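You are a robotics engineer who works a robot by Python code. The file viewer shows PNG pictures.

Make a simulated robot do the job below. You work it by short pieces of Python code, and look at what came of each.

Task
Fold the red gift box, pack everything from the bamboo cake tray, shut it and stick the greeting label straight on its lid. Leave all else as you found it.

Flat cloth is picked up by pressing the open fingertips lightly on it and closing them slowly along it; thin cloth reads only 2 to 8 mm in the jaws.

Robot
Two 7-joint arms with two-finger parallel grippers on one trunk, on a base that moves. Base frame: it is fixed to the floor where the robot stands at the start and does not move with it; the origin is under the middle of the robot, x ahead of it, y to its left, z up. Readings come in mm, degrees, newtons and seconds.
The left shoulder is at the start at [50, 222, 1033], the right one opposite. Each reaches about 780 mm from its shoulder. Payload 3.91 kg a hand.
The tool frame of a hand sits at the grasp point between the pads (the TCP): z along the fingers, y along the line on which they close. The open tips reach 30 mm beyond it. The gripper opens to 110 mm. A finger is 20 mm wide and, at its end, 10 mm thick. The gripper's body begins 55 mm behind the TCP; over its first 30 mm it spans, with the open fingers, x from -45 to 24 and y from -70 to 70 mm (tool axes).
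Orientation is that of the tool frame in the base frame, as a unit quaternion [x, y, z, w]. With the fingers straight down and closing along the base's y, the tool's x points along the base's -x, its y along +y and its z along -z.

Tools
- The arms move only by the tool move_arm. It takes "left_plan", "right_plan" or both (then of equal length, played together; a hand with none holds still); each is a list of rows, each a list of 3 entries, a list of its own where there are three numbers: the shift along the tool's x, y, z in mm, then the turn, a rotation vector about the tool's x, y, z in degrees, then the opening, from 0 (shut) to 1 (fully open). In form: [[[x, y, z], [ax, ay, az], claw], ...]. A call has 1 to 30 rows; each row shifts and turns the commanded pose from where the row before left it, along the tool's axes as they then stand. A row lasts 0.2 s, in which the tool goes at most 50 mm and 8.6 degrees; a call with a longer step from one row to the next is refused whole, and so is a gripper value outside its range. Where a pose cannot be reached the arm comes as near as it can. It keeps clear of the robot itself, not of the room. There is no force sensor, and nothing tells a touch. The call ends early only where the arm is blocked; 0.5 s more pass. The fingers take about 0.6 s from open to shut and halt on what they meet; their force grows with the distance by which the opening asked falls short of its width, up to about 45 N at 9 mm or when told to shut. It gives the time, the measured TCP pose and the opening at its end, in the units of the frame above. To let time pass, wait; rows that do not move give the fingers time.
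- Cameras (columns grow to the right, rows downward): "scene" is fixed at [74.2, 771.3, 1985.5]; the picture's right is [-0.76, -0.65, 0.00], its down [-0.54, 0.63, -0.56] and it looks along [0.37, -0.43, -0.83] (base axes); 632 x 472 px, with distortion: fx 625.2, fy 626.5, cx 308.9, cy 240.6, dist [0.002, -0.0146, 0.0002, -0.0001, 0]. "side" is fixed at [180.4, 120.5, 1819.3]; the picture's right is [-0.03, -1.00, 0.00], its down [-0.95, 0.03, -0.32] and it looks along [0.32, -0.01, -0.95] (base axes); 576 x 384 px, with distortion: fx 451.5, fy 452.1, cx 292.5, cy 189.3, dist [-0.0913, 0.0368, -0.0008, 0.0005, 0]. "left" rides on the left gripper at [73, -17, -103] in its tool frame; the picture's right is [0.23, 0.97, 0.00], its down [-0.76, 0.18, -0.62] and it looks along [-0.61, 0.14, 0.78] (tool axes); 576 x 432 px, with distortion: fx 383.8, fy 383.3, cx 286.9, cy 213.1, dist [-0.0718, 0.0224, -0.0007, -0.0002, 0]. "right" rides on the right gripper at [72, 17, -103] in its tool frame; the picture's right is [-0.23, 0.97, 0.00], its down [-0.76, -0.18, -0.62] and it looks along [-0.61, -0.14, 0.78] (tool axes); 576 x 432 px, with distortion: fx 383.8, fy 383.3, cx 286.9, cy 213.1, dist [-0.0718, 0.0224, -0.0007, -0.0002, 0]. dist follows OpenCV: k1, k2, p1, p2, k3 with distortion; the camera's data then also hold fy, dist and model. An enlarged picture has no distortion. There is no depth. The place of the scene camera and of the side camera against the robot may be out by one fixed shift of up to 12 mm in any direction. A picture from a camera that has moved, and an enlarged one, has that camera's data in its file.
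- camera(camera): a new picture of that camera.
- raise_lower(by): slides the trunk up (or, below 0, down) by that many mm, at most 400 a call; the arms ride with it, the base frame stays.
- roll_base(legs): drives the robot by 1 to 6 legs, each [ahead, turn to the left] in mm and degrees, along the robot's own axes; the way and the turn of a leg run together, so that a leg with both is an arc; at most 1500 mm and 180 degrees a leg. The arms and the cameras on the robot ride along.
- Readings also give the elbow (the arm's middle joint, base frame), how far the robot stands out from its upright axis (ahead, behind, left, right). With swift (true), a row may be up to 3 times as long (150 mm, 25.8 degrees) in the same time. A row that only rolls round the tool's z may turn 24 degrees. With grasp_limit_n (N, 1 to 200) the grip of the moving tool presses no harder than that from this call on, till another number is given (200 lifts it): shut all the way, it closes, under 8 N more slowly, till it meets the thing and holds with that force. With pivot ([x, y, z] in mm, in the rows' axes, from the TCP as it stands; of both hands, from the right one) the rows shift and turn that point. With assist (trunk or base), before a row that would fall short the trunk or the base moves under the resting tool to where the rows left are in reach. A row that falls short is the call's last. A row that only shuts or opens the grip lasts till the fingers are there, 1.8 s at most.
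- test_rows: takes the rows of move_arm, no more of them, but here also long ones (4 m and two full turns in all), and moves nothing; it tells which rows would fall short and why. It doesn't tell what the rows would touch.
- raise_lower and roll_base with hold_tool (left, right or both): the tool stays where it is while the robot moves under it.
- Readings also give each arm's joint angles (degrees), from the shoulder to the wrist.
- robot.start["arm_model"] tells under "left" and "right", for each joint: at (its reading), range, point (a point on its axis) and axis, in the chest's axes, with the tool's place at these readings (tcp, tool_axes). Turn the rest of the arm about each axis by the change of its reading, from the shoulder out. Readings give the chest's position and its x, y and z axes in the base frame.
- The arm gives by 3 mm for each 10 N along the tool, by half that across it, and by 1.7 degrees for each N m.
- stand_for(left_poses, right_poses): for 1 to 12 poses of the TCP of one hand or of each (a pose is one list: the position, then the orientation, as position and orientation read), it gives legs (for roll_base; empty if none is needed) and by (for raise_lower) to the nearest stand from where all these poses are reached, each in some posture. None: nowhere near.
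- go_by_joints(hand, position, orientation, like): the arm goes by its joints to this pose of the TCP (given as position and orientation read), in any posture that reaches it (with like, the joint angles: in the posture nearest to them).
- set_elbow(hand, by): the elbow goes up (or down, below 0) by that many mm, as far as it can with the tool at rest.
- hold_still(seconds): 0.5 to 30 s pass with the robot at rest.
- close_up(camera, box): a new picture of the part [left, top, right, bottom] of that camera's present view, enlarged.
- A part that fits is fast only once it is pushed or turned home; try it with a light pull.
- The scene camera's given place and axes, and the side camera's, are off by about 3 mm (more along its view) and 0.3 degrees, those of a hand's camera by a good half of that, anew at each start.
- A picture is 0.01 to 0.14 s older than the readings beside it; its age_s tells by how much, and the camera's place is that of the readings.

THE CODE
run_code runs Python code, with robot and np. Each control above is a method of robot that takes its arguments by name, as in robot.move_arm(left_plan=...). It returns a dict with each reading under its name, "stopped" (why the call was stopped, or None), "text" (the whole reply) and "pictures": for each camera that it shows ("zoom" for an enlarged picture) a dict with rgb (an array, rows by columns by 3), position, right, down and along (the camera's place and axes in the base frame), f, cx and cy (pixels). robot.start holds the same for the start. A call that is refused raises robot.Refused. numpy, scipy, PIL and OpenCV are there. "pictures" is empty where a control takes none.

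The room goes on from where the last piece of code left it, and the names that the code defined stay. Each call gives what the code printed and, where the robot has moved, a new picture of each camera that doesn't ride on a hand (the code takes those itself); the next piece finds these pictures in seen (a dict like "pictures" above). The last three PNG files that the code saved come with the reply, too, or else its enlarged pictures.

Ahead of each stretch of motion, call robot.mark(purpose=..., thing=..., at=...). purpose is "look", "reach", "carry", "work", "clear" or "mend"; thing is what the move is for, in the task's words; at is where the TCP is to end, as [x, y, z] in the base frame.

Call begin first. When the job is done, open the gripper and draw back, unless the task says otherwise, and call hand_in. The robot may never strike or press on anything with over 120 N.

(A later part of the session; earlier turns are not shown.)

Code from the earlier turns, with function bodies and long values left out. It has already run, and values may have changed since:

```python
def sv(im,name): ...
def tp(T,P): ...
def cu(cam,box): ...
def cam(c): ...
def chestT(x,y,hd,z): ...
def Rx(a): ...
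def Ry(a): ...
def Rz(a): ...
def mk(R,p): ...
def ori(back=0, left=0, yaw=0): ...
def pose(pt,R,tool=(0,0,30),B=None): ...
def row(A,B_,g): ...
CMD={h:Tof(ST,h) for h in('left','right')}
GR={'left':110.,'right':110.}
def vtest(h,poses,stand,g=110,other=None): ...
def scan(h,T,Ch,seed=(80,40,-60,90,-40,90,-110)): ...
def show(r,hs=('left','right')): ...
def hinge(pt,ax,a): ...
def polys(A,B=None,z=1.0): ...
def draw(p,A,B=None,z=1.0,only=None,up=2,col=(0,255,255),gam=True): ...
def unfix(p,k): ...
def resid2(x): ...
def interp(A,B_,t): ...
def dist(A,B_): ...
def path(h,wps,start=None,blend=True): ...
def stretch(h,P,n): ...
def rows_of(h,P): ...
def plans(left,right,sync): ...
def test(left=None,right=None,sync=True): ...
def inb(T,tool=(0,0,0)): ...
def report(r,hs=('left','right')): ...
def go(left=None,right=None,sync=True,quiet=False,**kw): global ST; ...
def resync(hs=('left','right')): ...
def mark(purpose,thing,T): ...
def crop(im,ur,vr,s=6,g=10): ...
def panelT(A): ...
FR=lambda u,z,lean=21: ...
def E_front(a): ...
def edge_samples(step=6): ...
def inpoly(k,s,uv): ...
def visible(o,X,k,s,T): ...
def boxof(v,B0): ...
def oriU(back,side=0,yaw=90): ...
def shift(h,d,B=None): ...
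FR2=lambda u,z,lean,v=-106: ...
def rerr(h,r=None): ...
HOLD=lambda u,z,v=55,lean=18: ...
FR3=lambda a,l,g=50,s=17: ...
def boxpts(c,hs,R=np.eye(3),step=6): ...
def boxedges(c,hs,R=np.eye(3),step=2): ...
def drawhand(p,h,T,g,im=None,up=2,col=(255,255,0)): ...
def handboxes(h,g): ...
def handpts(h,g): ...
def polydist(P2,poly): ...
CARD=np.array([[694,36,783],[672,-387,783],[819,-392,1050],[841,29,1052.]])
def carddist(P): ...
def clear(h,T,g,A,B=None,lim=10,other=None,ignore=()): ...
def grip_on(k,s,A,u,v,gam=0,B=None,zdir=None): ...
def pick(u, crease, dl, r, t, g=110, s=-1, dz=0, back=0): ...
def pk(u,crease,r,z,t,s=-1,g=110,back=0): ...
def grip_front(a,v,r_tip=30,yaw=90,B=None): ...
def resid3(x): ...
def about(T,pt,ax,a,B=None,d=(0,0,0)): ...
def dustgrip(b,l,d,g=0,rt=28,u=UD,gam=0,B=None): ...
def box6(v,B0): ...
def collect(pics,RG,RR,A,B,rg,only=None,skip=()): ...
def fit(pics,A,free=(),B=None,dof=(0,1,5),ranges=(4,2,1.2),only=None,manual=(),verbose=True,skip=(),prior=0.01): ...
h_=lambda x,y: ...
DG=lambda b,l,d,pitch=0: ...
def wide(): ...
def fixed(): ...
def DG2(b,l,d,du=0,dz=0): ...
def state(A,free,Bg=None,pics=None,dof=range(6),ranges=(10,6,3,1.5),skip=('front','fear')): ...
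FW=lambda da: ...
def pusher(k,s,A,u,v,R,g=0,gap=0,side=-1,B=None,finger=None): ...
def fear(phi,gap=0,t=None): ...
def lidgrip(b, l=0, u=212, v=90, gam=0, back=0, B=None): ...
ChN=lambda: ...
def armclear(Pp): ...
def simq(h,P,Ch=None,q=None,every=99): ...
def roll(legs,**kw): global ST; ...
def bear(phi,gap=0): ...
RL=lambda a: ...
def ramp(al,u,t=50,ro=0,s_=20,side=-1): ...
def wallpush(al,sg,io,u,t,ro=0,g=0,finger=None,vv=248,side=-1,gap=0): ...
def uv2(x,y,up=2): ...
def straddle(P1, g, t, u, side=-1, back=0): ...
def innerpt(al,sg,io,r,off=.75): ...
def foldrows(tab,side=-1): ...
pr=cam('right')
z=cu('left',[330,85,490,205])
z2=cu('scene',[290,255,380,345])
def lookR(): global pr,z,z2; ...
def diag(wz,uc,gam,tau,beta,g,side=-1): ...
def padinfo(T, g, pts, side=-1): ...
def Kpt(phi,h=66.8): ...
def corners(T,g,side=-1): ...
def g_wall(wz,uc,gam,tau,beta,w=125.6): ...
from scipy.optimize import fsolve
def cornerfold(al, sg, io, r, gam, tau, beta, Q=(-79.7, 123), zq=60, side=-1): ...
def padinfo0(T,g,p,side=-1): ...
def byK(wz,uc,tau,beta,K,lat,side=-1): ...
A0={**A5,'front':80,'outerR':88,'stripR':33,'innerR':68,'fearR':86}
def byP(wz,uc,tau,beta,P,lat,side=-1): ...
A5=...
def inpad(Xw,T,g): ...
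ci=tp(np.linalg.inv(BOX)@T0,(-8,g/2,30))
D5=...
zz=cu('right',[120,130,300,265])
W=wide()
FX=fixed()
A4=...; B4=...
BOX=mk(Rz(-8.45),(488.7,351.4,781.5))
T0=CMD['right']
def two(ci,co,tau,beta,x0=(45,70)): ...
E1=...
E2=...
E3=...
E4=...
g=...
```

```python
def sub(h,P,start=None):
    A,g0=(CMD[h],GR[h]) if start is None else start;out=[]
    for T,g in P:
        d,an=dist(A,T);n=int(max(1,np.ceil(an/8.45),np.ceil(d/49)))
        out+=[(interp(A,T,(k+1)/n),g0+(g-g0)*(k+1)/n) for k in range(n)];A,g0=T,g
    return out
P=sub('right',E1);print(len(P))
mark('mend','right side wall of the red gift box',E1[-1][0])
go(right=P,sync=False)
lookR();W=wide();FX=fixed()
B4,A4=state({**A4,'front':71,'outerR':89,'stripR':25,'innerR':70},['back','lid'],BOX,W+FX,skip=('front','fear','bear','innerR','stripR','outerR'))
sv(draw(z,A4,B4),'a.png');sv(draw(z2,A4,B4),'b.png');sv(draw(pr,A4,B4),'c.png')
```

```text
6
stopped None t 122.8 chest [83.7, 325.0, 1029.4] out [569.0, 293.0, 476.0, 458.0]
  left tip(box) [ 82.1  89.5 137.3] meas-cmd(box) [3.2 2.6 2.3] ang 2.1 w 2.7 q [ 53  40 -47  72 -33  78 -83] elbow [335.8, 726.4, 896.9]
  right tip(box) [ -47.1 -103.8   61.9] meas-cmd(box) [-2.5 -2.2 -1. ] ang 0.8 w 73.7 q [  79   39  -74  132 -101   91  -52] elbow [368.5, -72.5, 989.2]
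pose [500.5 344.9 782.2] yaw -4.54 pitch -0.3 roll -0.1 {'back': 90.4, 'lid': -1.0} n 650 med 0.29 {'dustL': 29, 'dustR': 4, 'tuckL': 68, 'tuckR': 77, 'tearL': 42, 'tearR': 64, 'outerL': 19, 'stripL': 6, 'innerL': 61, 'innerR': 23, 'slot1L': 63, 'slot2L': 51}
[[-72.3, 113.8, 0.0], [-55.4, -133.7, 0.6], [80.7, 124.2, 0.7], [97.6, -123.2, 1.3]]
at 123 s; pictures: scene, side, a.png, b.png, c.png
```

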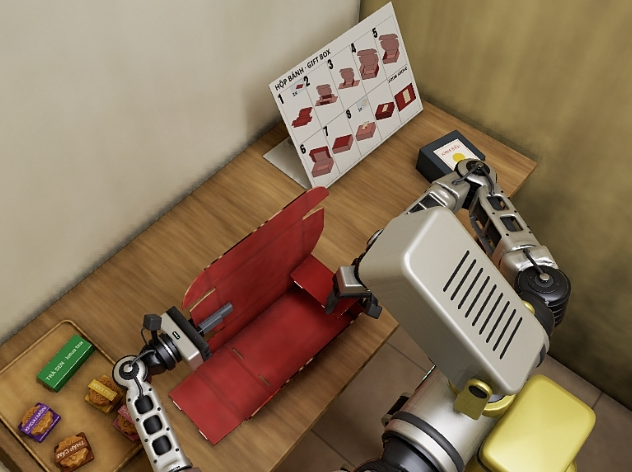

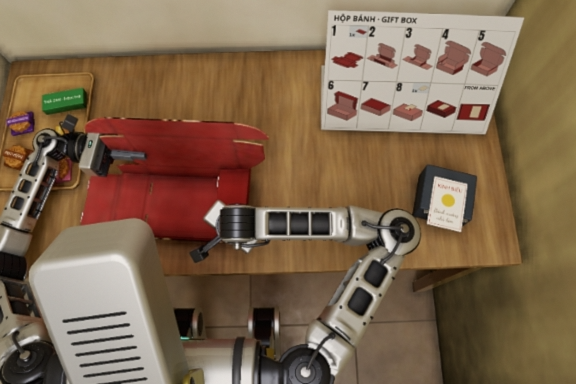

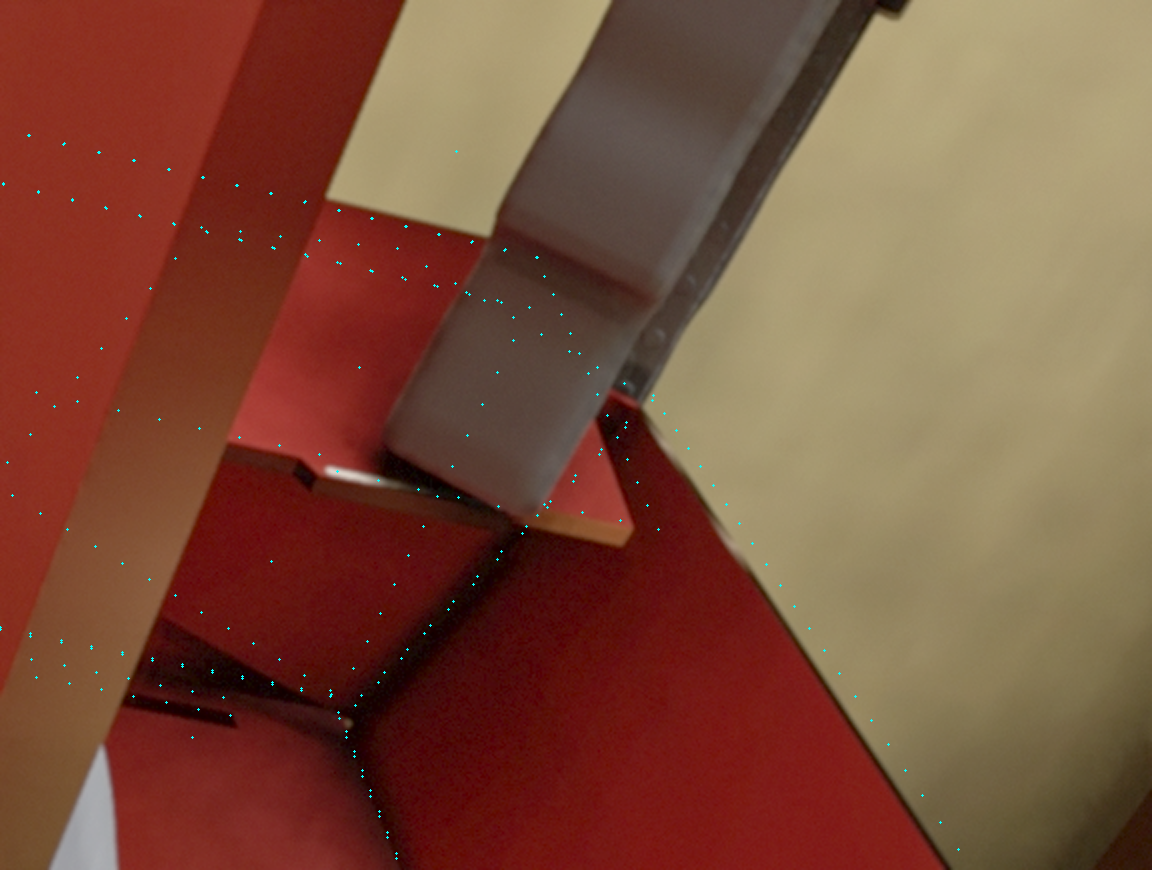

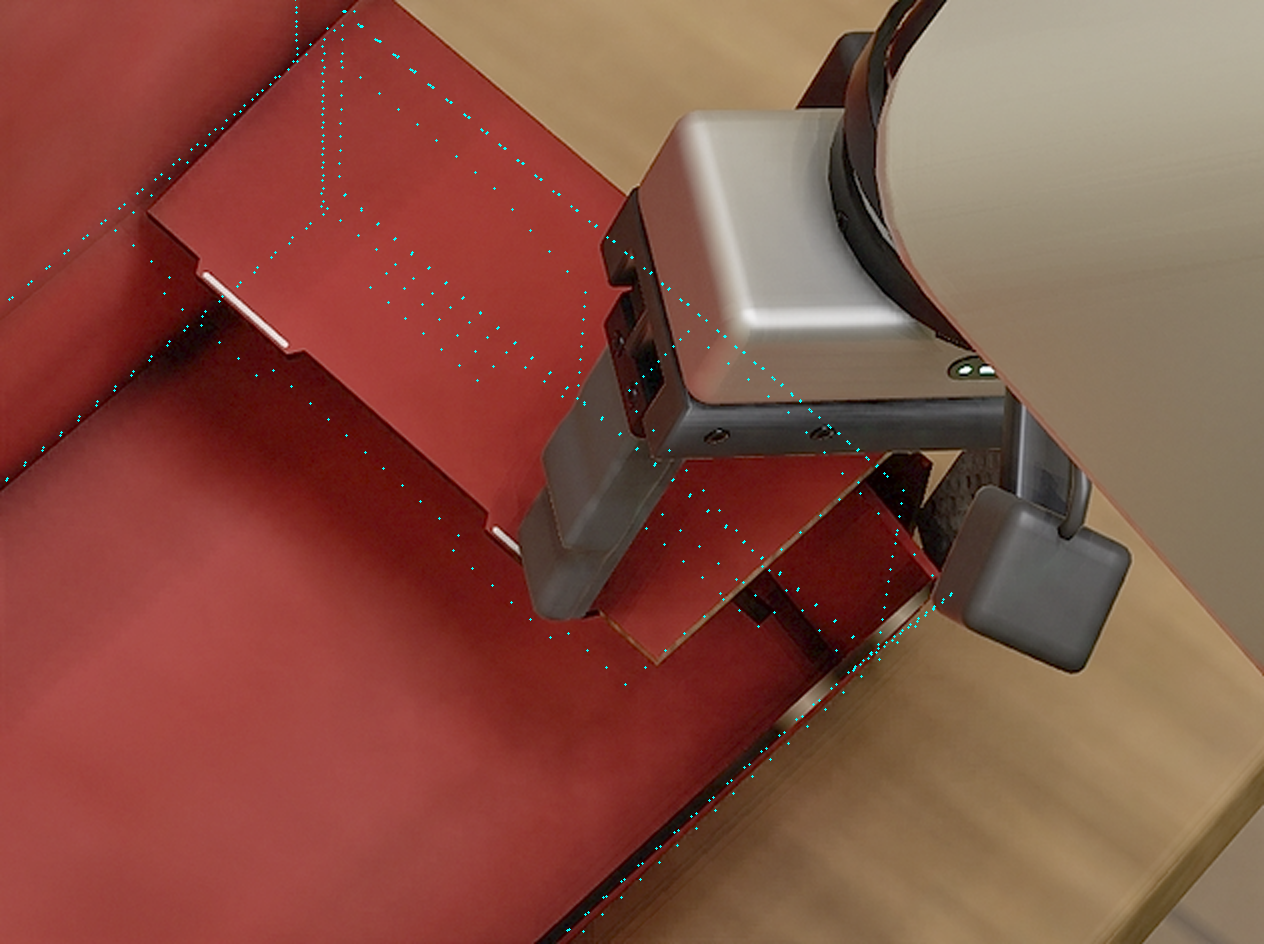

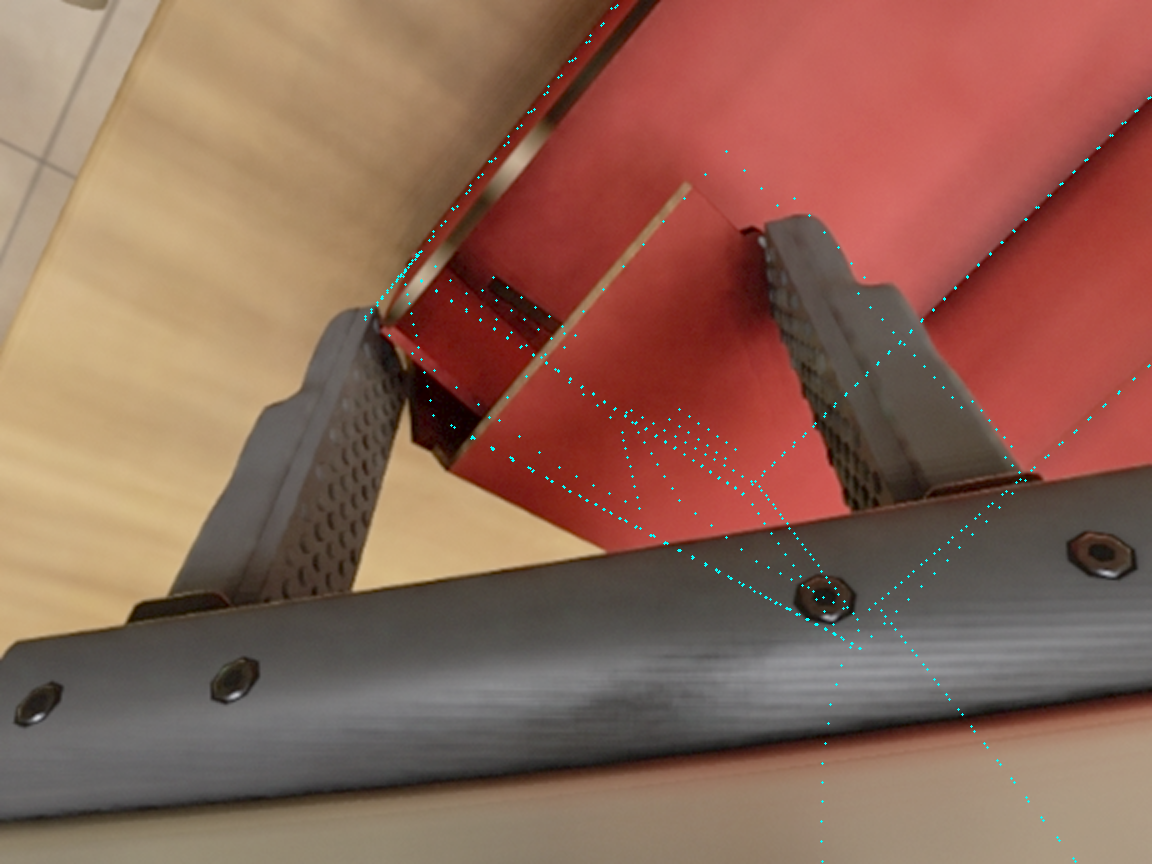

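```python
BOXr=BOX.copy()
GL4=about(CMD['left'],(76.7,0,.75),(0,-1,0),-6,d=(0,0,1.5))
tab=[((-24,76,76),33,14,10,92),((-30,80,90),41,16,11,104),((-28,88,108),48.5,18,12,104),((-24,105,128),56,20,13,102),((-20,130,143),63.5,22.5,14,100),((-16,160,148),71,25,15,100),((-12,190,140),78,28,16,100),((-10,212,118),84.5,32,16,100),((-8,218,92),90,36,16,100)]
ss=[0,0,.06,.2,.4,.6,.8,.94,1];tl=[.5,1]+[1]*7
dW=np.array([30,-45,0.])
PRr=[];PLr=[]
for (c,gam,tau,beta,g),s_,t_ in zip(tab,ss,tl):
    S=mk(np.eye(3),dW*s_)
    PRr.append((S@diag(c[1:],c[0],gam,tau,beta,g),g));PLr.append((S@interp(CMD['left'],GL4,t_),0))
A=CMD['right']
for T,g in PRr: print(np.round(dist(A,T),1),end=' ');A=T
print();simq('right',PRr,every=2);simq('left',PLr,every=4)
print(test(left=PLr,right=PRr,sync=False))
Bn=mk(np.eye(3),dW)@BOX
print(tp(Bn@panelT({'back':80,'lid':2})['tuck',-1],[(370,-121,0),(308,-183,0)]),CARD if np.size(CARD)<20 else '')
```

```text
[12.9  4.5] [18.4  8.7] [17.5  8.2] [26.3  8.2] [32.1  8.5] [33.9  8.5] [34.9  8.4] [31.5  8.5] [24.5  7.6] 
   right 0 [  79   39  -73  134 -102   91  -46] err 0 0 elbow [367. -75. 989.]
   right 2 [ 80  42 -68 140 -99  91 -27] err 0 0 elbow [358. -88. 996.]
   right 4 [ 80  56 -58 141 -91  88 -22] err 0 0 elbow [ 309. -136. 1007.]
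   right 6 [ 71  77 -52 141 -85  74 -27] err 0 0 elbow [ 207. -186. 1014.]
   right 8 [ 59  91 -57 138 -81  53 -32] err 0 0 elbow [ 143. -196. 1032.]
   arm clearance {}
   left 0 [ 55  39 -48  69 -32  80 -79] err 0 0 elbow [343. 720. 901.]
   left 4 [ 58  34 -50  63 -33  81 -77] err 0 0 elbow [361. 699. 905.]
   left 8 [ 61  29 -51  56 -34  81 -78] err 0 0 elbow [379. 672. 909.]
   arm clearance {'tray': 32}
9 rows: every row is in reach
[[ 620.3  169.  1072.2]
 [ 602.6  108.9 1010.8]] [[ 694.   36.  783.]
 [ 672. -387.  783.]
 [ 819. -392. 1050.]
 [ 841.   29. 1052.]]
at 123 s; pictures: scene, side
```

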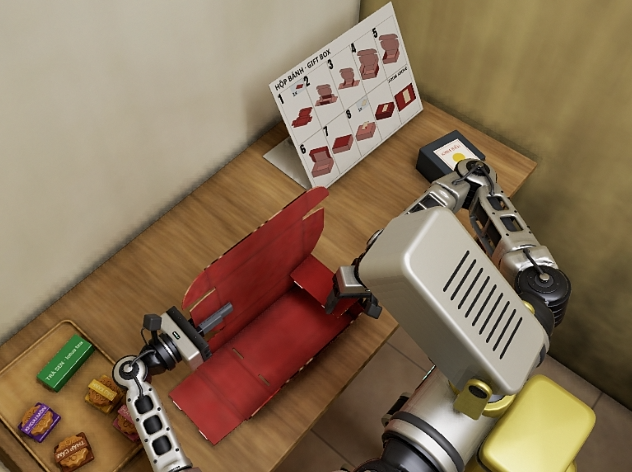

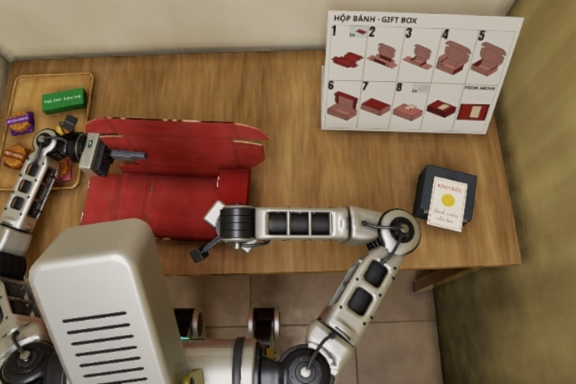

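```python
tab=[((-24,76,76),33.5,14,10,92),((-30,80,90),41.5,15,10,104),((-28,88,108),49.5,17,10,104),((-24,105,128),57,19,10,102),((-20,130,143),64.5,22,10.5,100),((-16,160,148),72,25,11,100),((-12,190,140),79,28,12,100),((-10,212,118),85,32,13.5,100),((-8,218,92),90,36,15,100)]
ss=[0,.04,.15,.32,.5,.68,.85,.96,1]
PRr=[];PLr=[]
for (c,gam,tau,beta,g),s_,t_ in zip(tab,ss,tl):
    S=mk(np.eye(3),dW*s_)
    PRr.append((S@diag(c[1:],c[0],gam,tau,beta,g),g));PLr.append((S@interp(CMD['left'],GL4,t_),0))
assert len(sub('right',PRr))==9
mark('mend','right side wall of the red gift box',PRr[-1][0])
go(left=PLr,right=PRr,sync=False)
BOX=Bn
W=wide();FX=fixed();pr=cam('right');pl=cam('left')
A0={**A4,'back':80,'lid':2,'front':71,'outerR':44,'stripR':8,'innerR':50,'fearR':78,'bearR':78}
B4,A4=state(A0,['back','lid'],BOX,W+FX,skip=('front','fear','bear','innerR','stripR','outerR'))
sv(draw(W[0],A4,B4),'a.png');sv(draw(W[1],A4,B4),'b.png');sv(draw(pr,A4,B4),'c.png')
```

```text
Traceback (most recent call last):
  File "code104", line 7, in <module>
    assert len(sub('right',PRr))==9
           ^^^^^^^^^^^^^^^^^^^^^^^^
AssertionError
at 123 s; pictures: none, as the robot has not moved
```

```python
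tab=[((-24,76,76),34,14,10,92),((-30,80,90),41.5,15,10,104),((-28,88,108),49,17,10,104),((-24,105,128),56.5,19,10,102),((-20,130,143),63.5,22,10.5,100),((-16,160,148),70.5,25,11,100),((-12,190,140),77.3,28,12,100),((-10,212,118),83.3,32,13.5,100),((-8,218,92),89,36,15,100)]
PRr=[];PLr=[]
for (c,gam,tau,beta,g),s_,t_ in zip(tab,ss,tl):
    S=mk(np.eye(3),dW*s_)
    PRr.append((S@diag(c[1:],c[0],gam,tau,beta,g),g));PLr.append((S@interp(CMD['left'],GL4,t_),0))
A=CMD['right']
for T,g in PRr: print(np.round(dist(A,T),1),end=' ');A=T
mark('mend','right side wall of the red gift box',PRr[-1][0])
go(left=PLr,right=PRr,sync=False)
BOX=Bn
W=wide();FX=fixed();pr=cam('right');pl=cam('left')
A0={**A4,'back':80,'lid':2,'front':71,'outerR':44,'stripR':8,'innerR':50,'fearR':78,'bearR':78}
B4,A4=state(A0,['back','lid'],BOX,W+FX,skip=('front','fear','bear','innerR','stripR','outerR'))
sv(draw(W[0],A4,B4),'a.png');sv(draw(W[1],A4,B4),'b.png');sv(draw(pr,A4,B4),'c.png')
```

```text
[13.1  5.5] [18.2  7.7] [19.2  8.1] [28.3  8.1] [32.1  8.1] [33.8  8.1] [33.8  8. ] [31.2  8.1] [25.2  7.9] stopped None t 125.1 chest [83.9, 325.1, 1029.5] out [616.0, 293.0, 420.0, 583.0]
  left tip(box) [128.5  46.5 136.3] meas-cmd(box) [ 0.3 -0.3  0.8] ang 0.3 w 2.2 q [ 61  28 -51  56 -35  81 -78] elbow [378.9, 673.8, 909.2]
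  right tip(box) [ -20.8 -242.9   85.3] meas-cmd(box) [-0.7  1.8 -0.4] ang 0.1 w 99.8 q [ 58  91 -57 138 -80  53 -34] elbow [142.6, -195.6, 1032.8]
pose [511.4 306.7 783.1] yaw -9.36 pitch -0.4 roll 0.1 {'back': 80.0, 'lid': 1.4} n 889 med 0.30 {'dustL': 67, 'dustR': 72, 'tuckL': 78, 'tuckR': 67, 'tearL': 51, 'tearR': 58, 'outerL': 25, 'outerR': 33, 'stripL': 7, 'innerL': 93, 'slot1L': 75, 'slot1R': 44, 'slot2L': 60, 'slot2R': 43}
[[-82.0, 124.5, 1.1], [-86.0, -123.5, 0.8], [71.4, 122.0, 2.3], [67.4, -126.0, 2.0]]
at 125 s; pictures: scene, side, a.png, b.png, c.png
```

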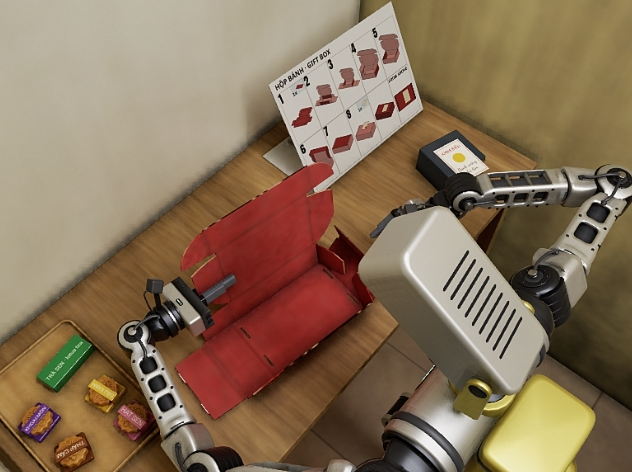

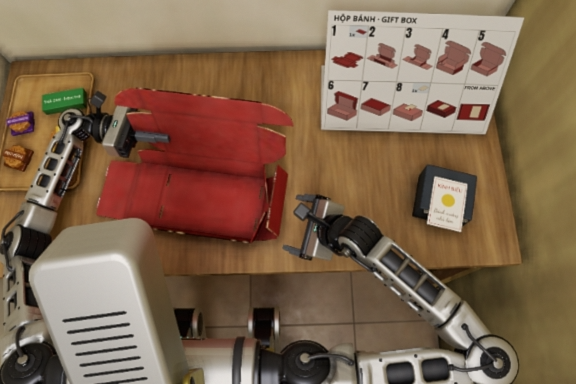

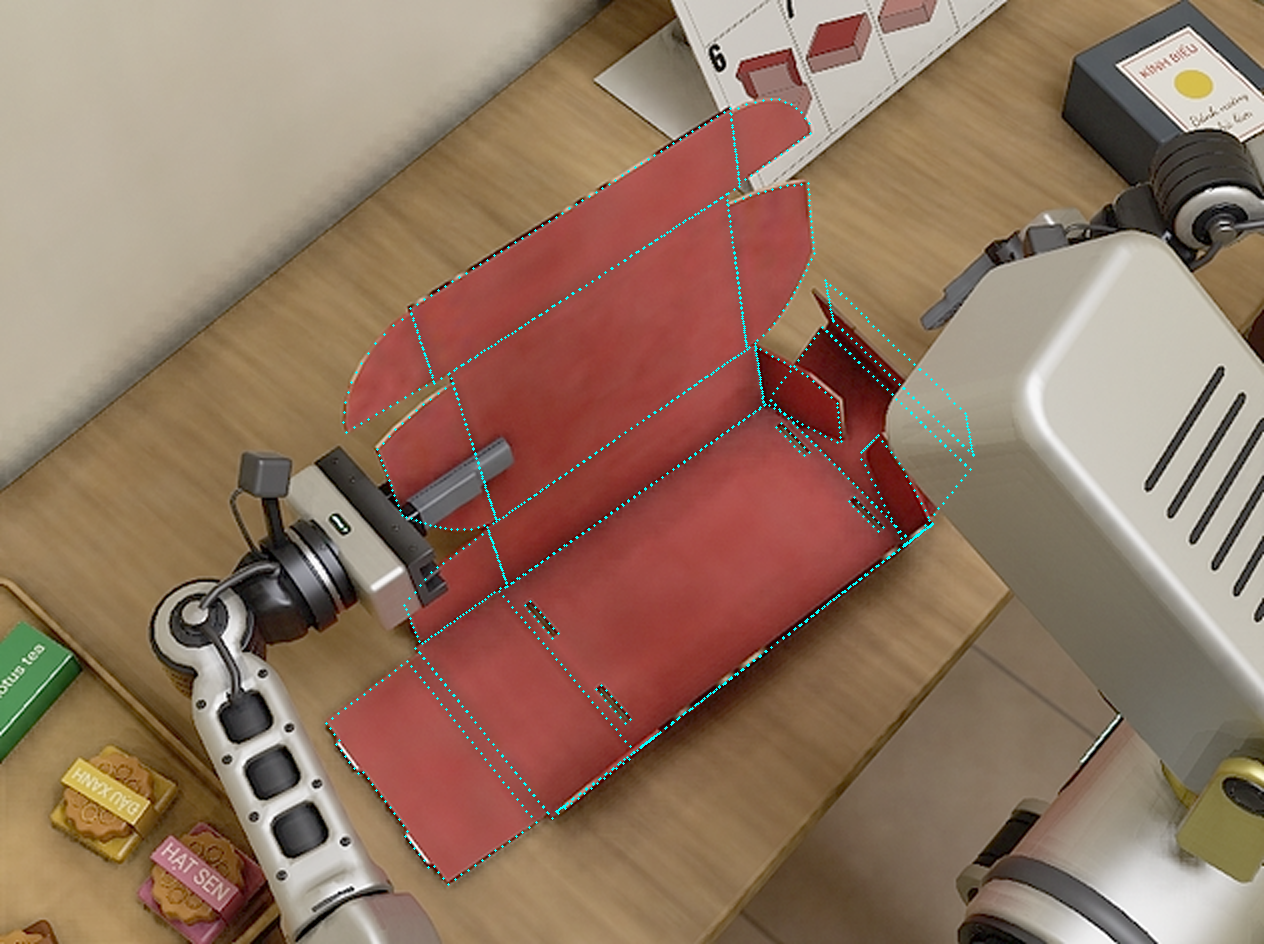

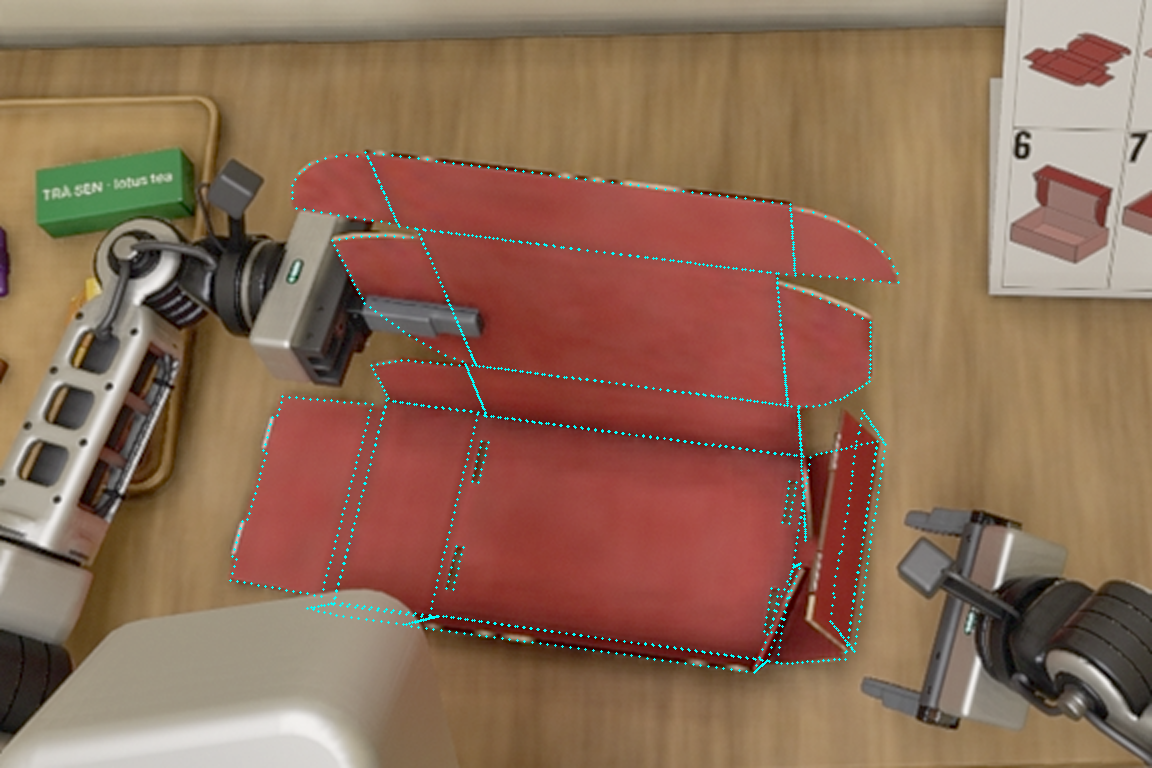

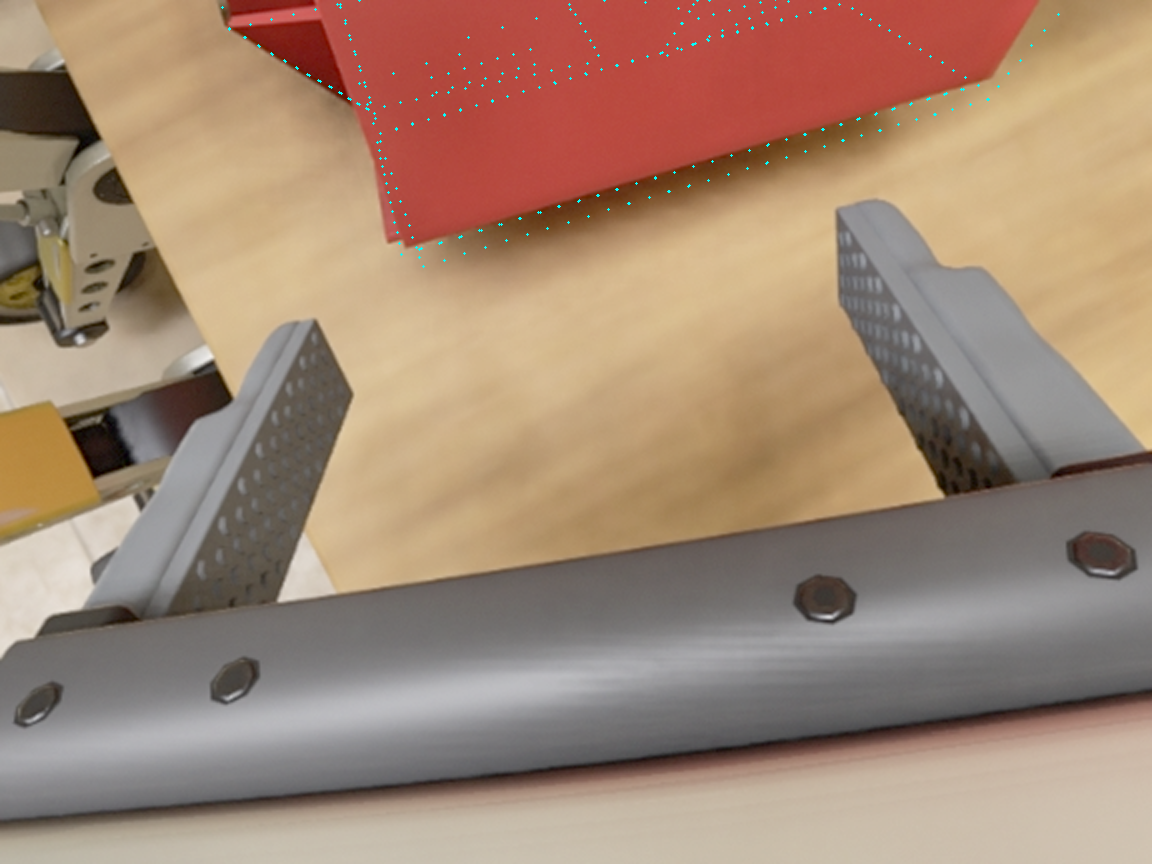

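```python
zs=cu('side',[240,150,310,250])
sv(draw(zs,A4,B4),'a.png')
man=[(W[1],'inner',-1,(-71,270.7),uv2(808,621)),(W[1],'inner',-1,(71,270.7),uv2(845,409)),(W[1],'inner',-1,(-73.8,203.5),uv2(850,651)),(W[1],'outer',-1,(-78.2,193.6),uv2(849,659)),
 (W[0],'inner',-1,(71,270.7),uv2(813,291)),(W[0],'outer',-1,(78.2,193.6),uv2(822,326)),
 (pr,'outer',-1,(-78.2,193.6),uv2(388,240)),(pr,'inner',-1,(-73.8,203.5),uv2(406,244)),(pr,'inner',-1,(73.8,203.5),uv2(990,77)),(pr,'fear',-1,(-143.5,117.6),uv2(230,26))]
B5,A5=fit([pr],A4,['front','outerR','stripR','innerR'],B=B4,dof=(0,1),ranges=(),manual=man,prior=0.02)
sv(draw(zs,A5,B5),'b.png');sv(draw(pr,A5,B5),'c.png')
PT=panelT(A5);print('H2',tp(PT['inner',-1],(0,-203.5,.75)),'H1',tp(PT['strip',-1],(0,-193.6,.75)))
```

```text
pose [510.  305.8 783. ] yaw -9.36 pitch -0.4 roll 0.1 {'front': 72.7, 'outerR': 46.8, 'stripR': 24.3, 'innerR': 38.8} n 0 med 0.00 {}
  manual res [ 0.9 -0.8 -1.3  0.1 -1.2  0.1 -4.   0.6 -0.2 -0.8  0.5  1.3  1.5  2.3  1.   0.9 -0.4  0.4  0.8  1.5]
H2 [   0.  -174.9   60.7] H1 [   0.  -171.7   51.3]
at 125 s; pictures: a.png, b.png, c.png
```

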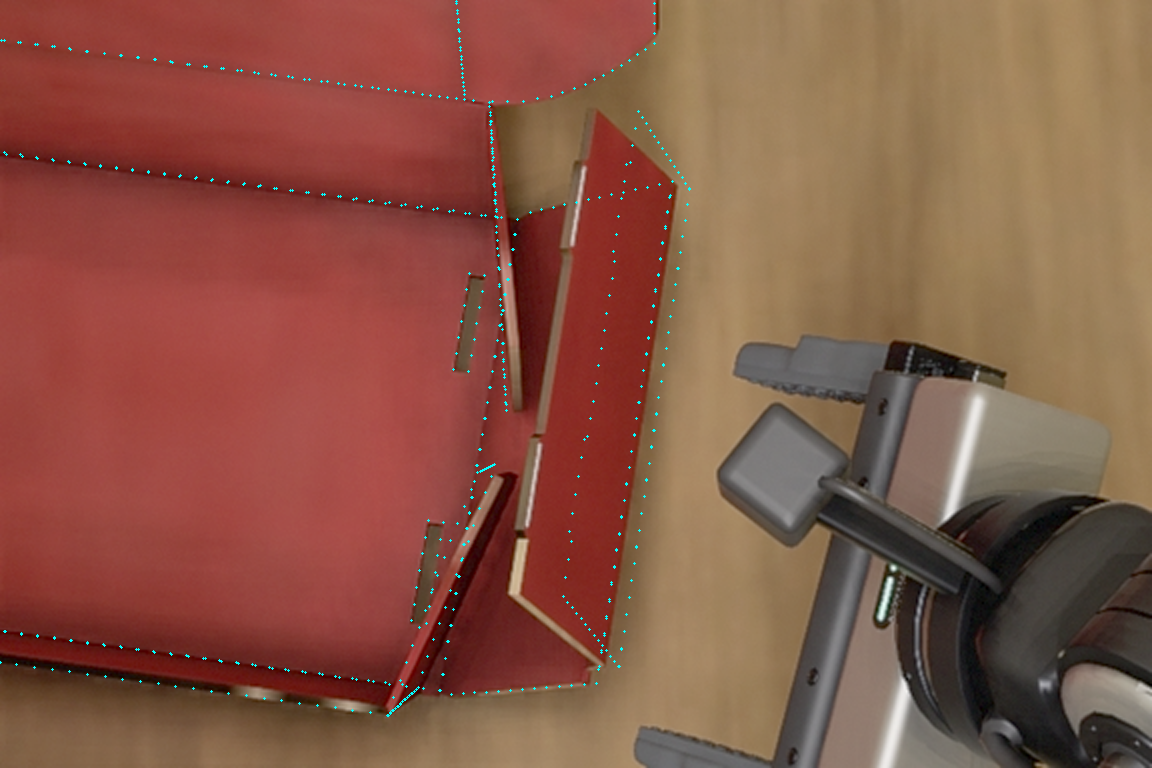

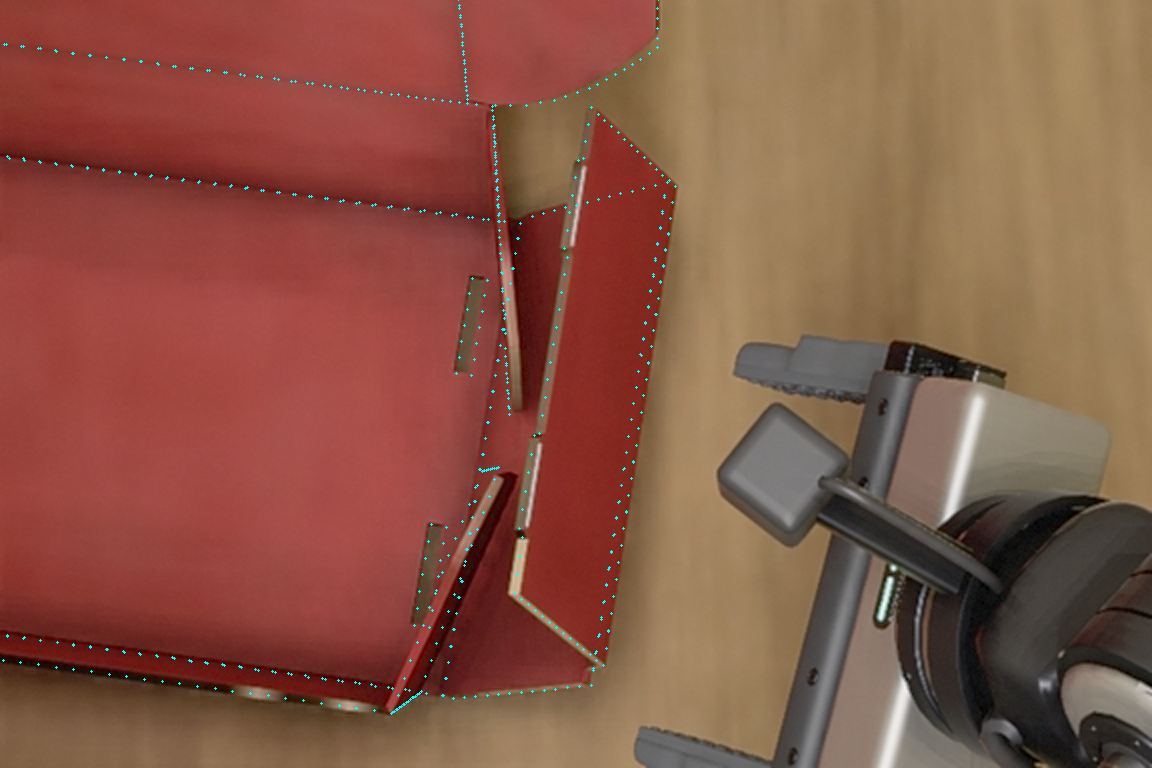

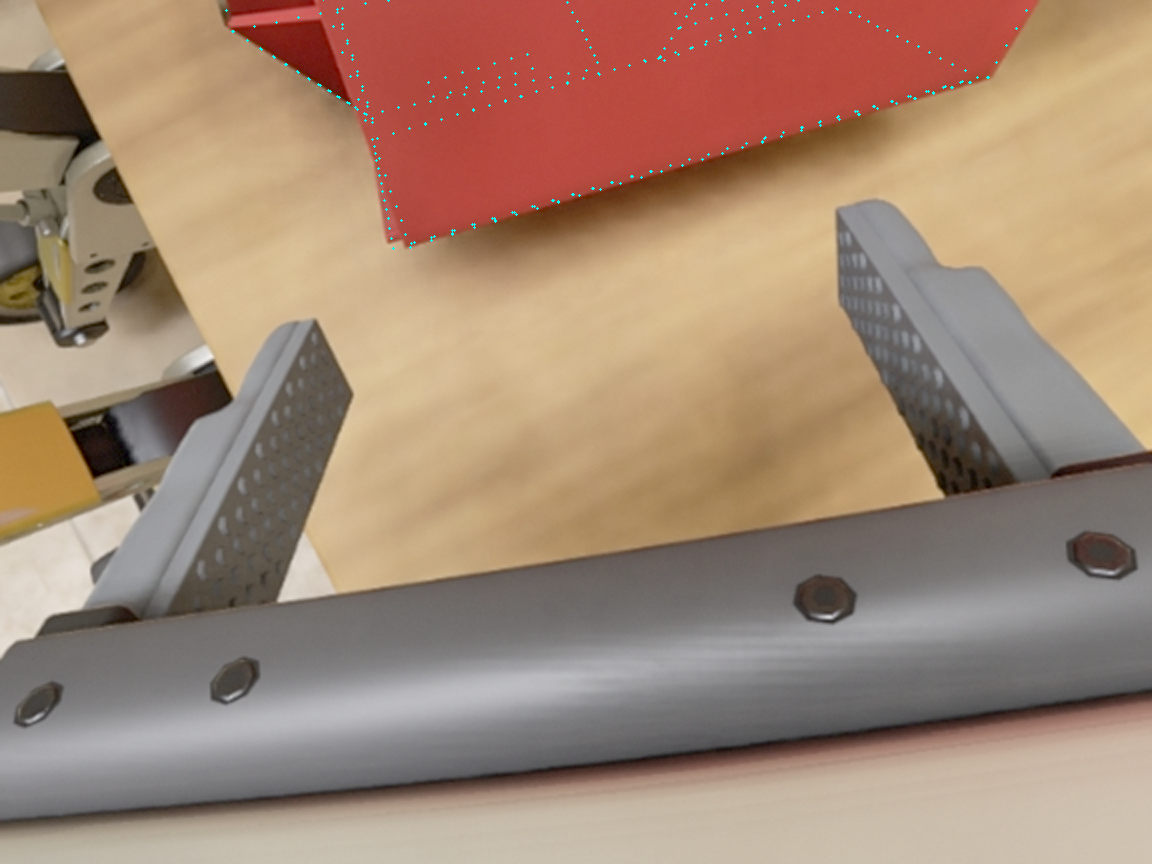

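```python
BOX=mk(Rz(-9.36),(510.8,306.3,781.5))
def apex(al,sg):
    a,b=np.radians([al,al+sg]);return np.array([124.3,.75])+69.3*np.array([np.cos(a),np.sin(a)])+9.9*np.array([np.cos(b),np.sin(b)])
def toppress(al,sg,tau,beta,g,uc=-5,xc=-2,push=0,side=-1):
    R=ori(beta,side*tau)@Rz(-side*90);t=np.radians(tau)
    P=apex(al,sg)+(.9-push)*np.array([np.sin(t),np.cos(t)])
    return pose((uc,side*P[0],P[1]),R,tool=(xc,-side*g/2,30)),g
F1=[toppress(45,20,37,15,100,push=-18),toppress(47,20,38,15,100,push=-3),toppress(54,21,38,15,100),toppress(62,23,36,15.5,100),toppress(70,24,34,16,100),toppress(78,26,31,16.5,100),toppress(85,27,28,17,100),toppress(91,28,25,17.5,100)]
F2=[toppress(91.5,29,23,18,93,push=.4),toppress(91.5,30,21,18,85,push=.8),toppress(91.5,32,19,18,78.5,push=1.2)]
F3=[toppress(91.5,48,14,18,78.5,push=2.2,xc=-1),toppress(91,62,8,18,78.5,push=3,xc=0),toppress(90.5,74,3,18,78.5,push=3.5,xc=1),toppress(90,84,0,18,78.5,push=4,xc=2)]
A=CMD['right']
for T,g in F1+F2+F3: print(np.round(dist(A,T),1),corners(T,g),(tp(np.linalg.inv(BOX)@T,[(10,g/2,30),(-10,g/2,30)])*[1,-1,1]).round(1).tolist());A=T
simq('right',F1+F2+F3,every=2)
print(test(right=F1+F2+F3,sync=False))
print(inb(CMD['left'],(0,0,30)),(np.linalg.inv(BOX)@CMD['left'])[:3,:3].round(3))
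```

```text
[33.4  2.2] [[-101.6, 163.7, 60.4], [-101.6, 179.7, 48.3]] [[-5.0, 179.3, 81.0], [-5.0, 195.2, 69.0]]
[14.9  1. ] [[-101.6, 152.4, 50.6], [-101.6, 168.2, 38.3]] [[-5.0, 168.4, 71.0], [-5.0, 184.1, 58.7]]
[10.3  0. ] [[-101.6, 142.8, 54.1], [-101.6, 158.5, 41.8]] [[-5.0, 158.7, 74.5], [-5.0, 174.5, 62.2]]
[12.   2.1] [[-101.4, 132.8, 58.0], [-101.4, 149.0, 46.2]] [[-5.0, 148.5, 79.6], [-5.0, 164.7, 67.8]]
[11.8  2.1] [[-101.1, 122.5, 60.4], [-101.1, 139.0, 49.2]] [[-5.0, 137.9, 83.2], [-5.0, 154.4, 72.0]]
[12.2  3. ] [[-100.9, 111.9, 60.7], [-100.9, 129.0, 50.4]] [[-5.0, 126.5, 85.1], [-5.0, 143.6, 74.8]]
[10.7  3. ] [[-100.6, 102.7, 59.6], [-100.6, 120.4, 50.2]] [[-5.0, 116.5, 85.4], [-5.0, 134.1, 76.0]]
[9.3 3. ] [[-100.4, 95.1, 57.3], [-100.4, 113.2, 48.9]] [[-5.0, 107.8, 84.6], [-5.0, 125.9, 76.1]]
[3.5 2.1] [[-93.4, 95.4, 57.3], [-93.4, 113.8, 49.4]] [[-5.0, 106.6, 83.7], [-5.0, 125.0, 75.9]]
[3.9 2. ] [[-85.8, 96.7, 58.3], [-85.8, 115.4, 51.2]] [[-5.0, 106.1, 82.9], [-5.0, 124.8, 75.7]]
[3.2 2. ] [[-79.7, 97.7, 59.0], [-79.7, 116.6, 52.5]] [[-5.0, 105.6, 81.9], [-5.0, 124.5, 75.4]]
[3.9 5. ] [[-79.7, 98.1, 54.3], [-79.7, 117.5, 49.5]] [[-5.0, 104.0, 77.9], [-5.0, 123.4, 73.0]]
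[3. 6.] [[-79.7, 100.7, 49.8], [-79.7, 120.5, 47.0]] [[-5.0, 104.1, 73.8], [-5.0, 123.9, 71.1]]
[2.3 5. ] [[-79.7, 103.8, 46.3], [-79.7, 123.7, 45.3]] [[-5.0, 105.0, 70.6], [-5.0, 125.0, 69.5]]
[2.1 3. ] [[-79.7, 106.5, 43.7], [-79.7, 126.5, 43.7]] [[-5.0, 106.5, 68.0], [-5.0, 126.5, 68.0]]
   right 0 [ 56  87 -59 140 -90  50 -25] err 0 0 elbow [ 160. -194. 1020.]
   right 2 [ 56  82 -60 141 -96  50 -19] err 0 0 elbow [ 180. -191. 1005.]
   right 4 [  61   74  -60  142 -102   61   -9] err 0 0 elbow [ 219. -180.  989.]
   right 6 [  67   63  -64  142 -107   73    0] err 0 0 elbow [ 269. -157.  978.]
   right 8 [  70   56  -66  140 -110   81    3] err 0 0 elbow [ 299. -138.  976.]
   right 10 [  72   53  -67  138 -109   85    3] err 0 0 elbow [ 315. -127.  978.]
   right 12 [  77   44  -72  135 -109   97    5] err 0 0 elbow [350. -95. 984.]
   right 14 [  79   39  -75  132 -109  104    6] err 0 0 elbow [369. -73. 989.]
   arm clearance {}
15 rows: every row is in reach
[ 98.4  89.7 135.6] [[ 0.1 -1.   0. ]
 [ 0.  -0.  -1. ]
 [ 1.   0.1  0. ]]
at 125 s; pictures: scene, side
```

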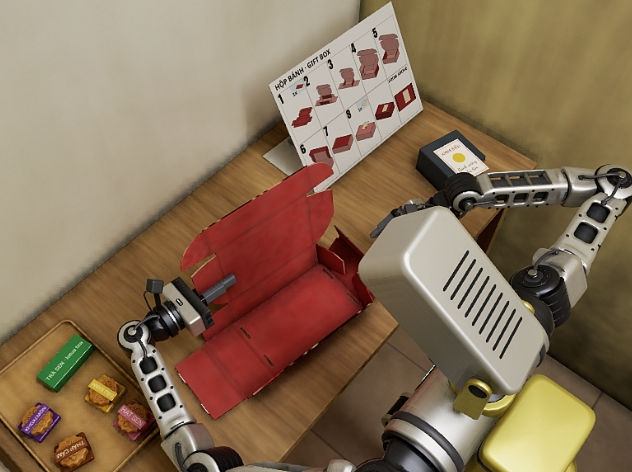

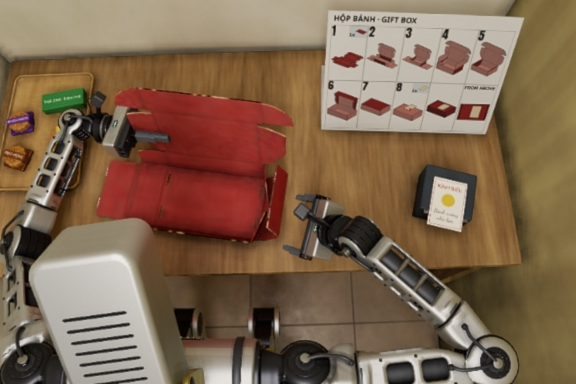

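```python
F1=[toppress(45,20,36,12,102,push=-18),toppress(47,20,37,11,102,push=-3),toppress(54,21,37,11,102),toppress(62,23,35,11,102),toppress(70,24,33,11.5,102),toppress(78,26,30,12.5,102),toppress(85,27,27,14,102),toppress(91,28,24,16,102)]
F2=[toppress(91.5,29,22,17.5,94,push=.4),toppress(91.5,30,20.5,18,85.5,push=.8),toppress(91.5,32,19,18,78.5,push=1.2)]
simq('right',F1+F2,every=3)
GL4=CMD['left']
LA=[(GL4,0)]*6+[(about(GL4,(76.7,0,.75),(0,-1,0),a),0) for a in (1.5,3.5,5.5,7,7.5)]
mark('work','right side wall and front wall of the red gift box',F2[-1][0])
go(left=LA,right=F1+F2,sync=False)
W=wide();FX=fixed();pr=cam('right');z=cu('left',[330,85,490,205]);z2=cu('scene',[285,235,375,325])
A0={**A5,'back':86.5,'lid':3,'front':87,'outerR':91.5,'stripR':32,'innerR':45,'fearR':88,'bearR':88}
B4,A4=state(A0,['back','lid'],BOX,W+FX,skip=('front','fear','bear','innerR','stripR','outerR'))
sv(draw(z,A4,B4),'a.png');sv(draw(z2,A4,B4),'b.png');sv(draw(pr,A4,B4),'c.png')
```

```text
right 0 [ 57  85 -58 138 -85  54 -27] err 0 0 elbow [ 167. -194. 1016.]
   right 3 [ 59  77 -58 139 -91  60 -19] err 0 0 elbow [ 206. -184.  995.]
   right 6 [  66   62  -61  140 -103   75   -3] err 0 0 elbow [ 273. -154.  975.]
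   right 9 [  70   54  -64  139 -110   85    3] err 0 0 elbow [ 309. -130.  971.]
   right 10 [  71   53  -65  138 -109   87    3] err 0 0 elbow [ 315. -126.  972.]
   arm clearance {}
stopped None t 127.8 chest [83.3, 324.8, 1028.7] out [596.0, 293.0, 436.0, 516.0]
  left tip(box) [ 81.1  90.3 135.8] meas-cmd(box) [ 0.5  0.5 -1.3] ang 0.2 w 2.2 q [ 57  31 -49  64 -36  78 -83] elbow [366.4, 684.3, 902.2]
  right tip(box) [ -42.9 -109.5   69.2] meas-cmd(box) [-0.9  1.5  1.8] ang 0.8 w 78.7 q [  73   53  -68  139 -109   85    4] elbow [315.7, -125.9, 982.3]
pose [512.5 307.7 782.3] yaw -9.07 pitch 0.4 roll 0.2 {'back': 87.9, 'lid': 2.1} n 854 med 0.30 {'dustL': 60, 'dustR': 60, 'tuckL': 76, 'tuckR': 74, 'tearL': 48, 'tearR': 52, 'outerL': 28, 'stripL': 6, 'stripR': 1, 'innerL': 83, 'innerR': 62, 'slot1L': 75, 'slot2L': 57, 'slot2R': 1, 'outerR': 28}
[[-75.9, 125.3, 1.8], [-74.6, -122.7, 1.0], [77.5, 126.1, 0.7], [78.8, -121.9, -0.2]]
at 128 s; pictures: scene, side, a.png, b.png, c.png
```

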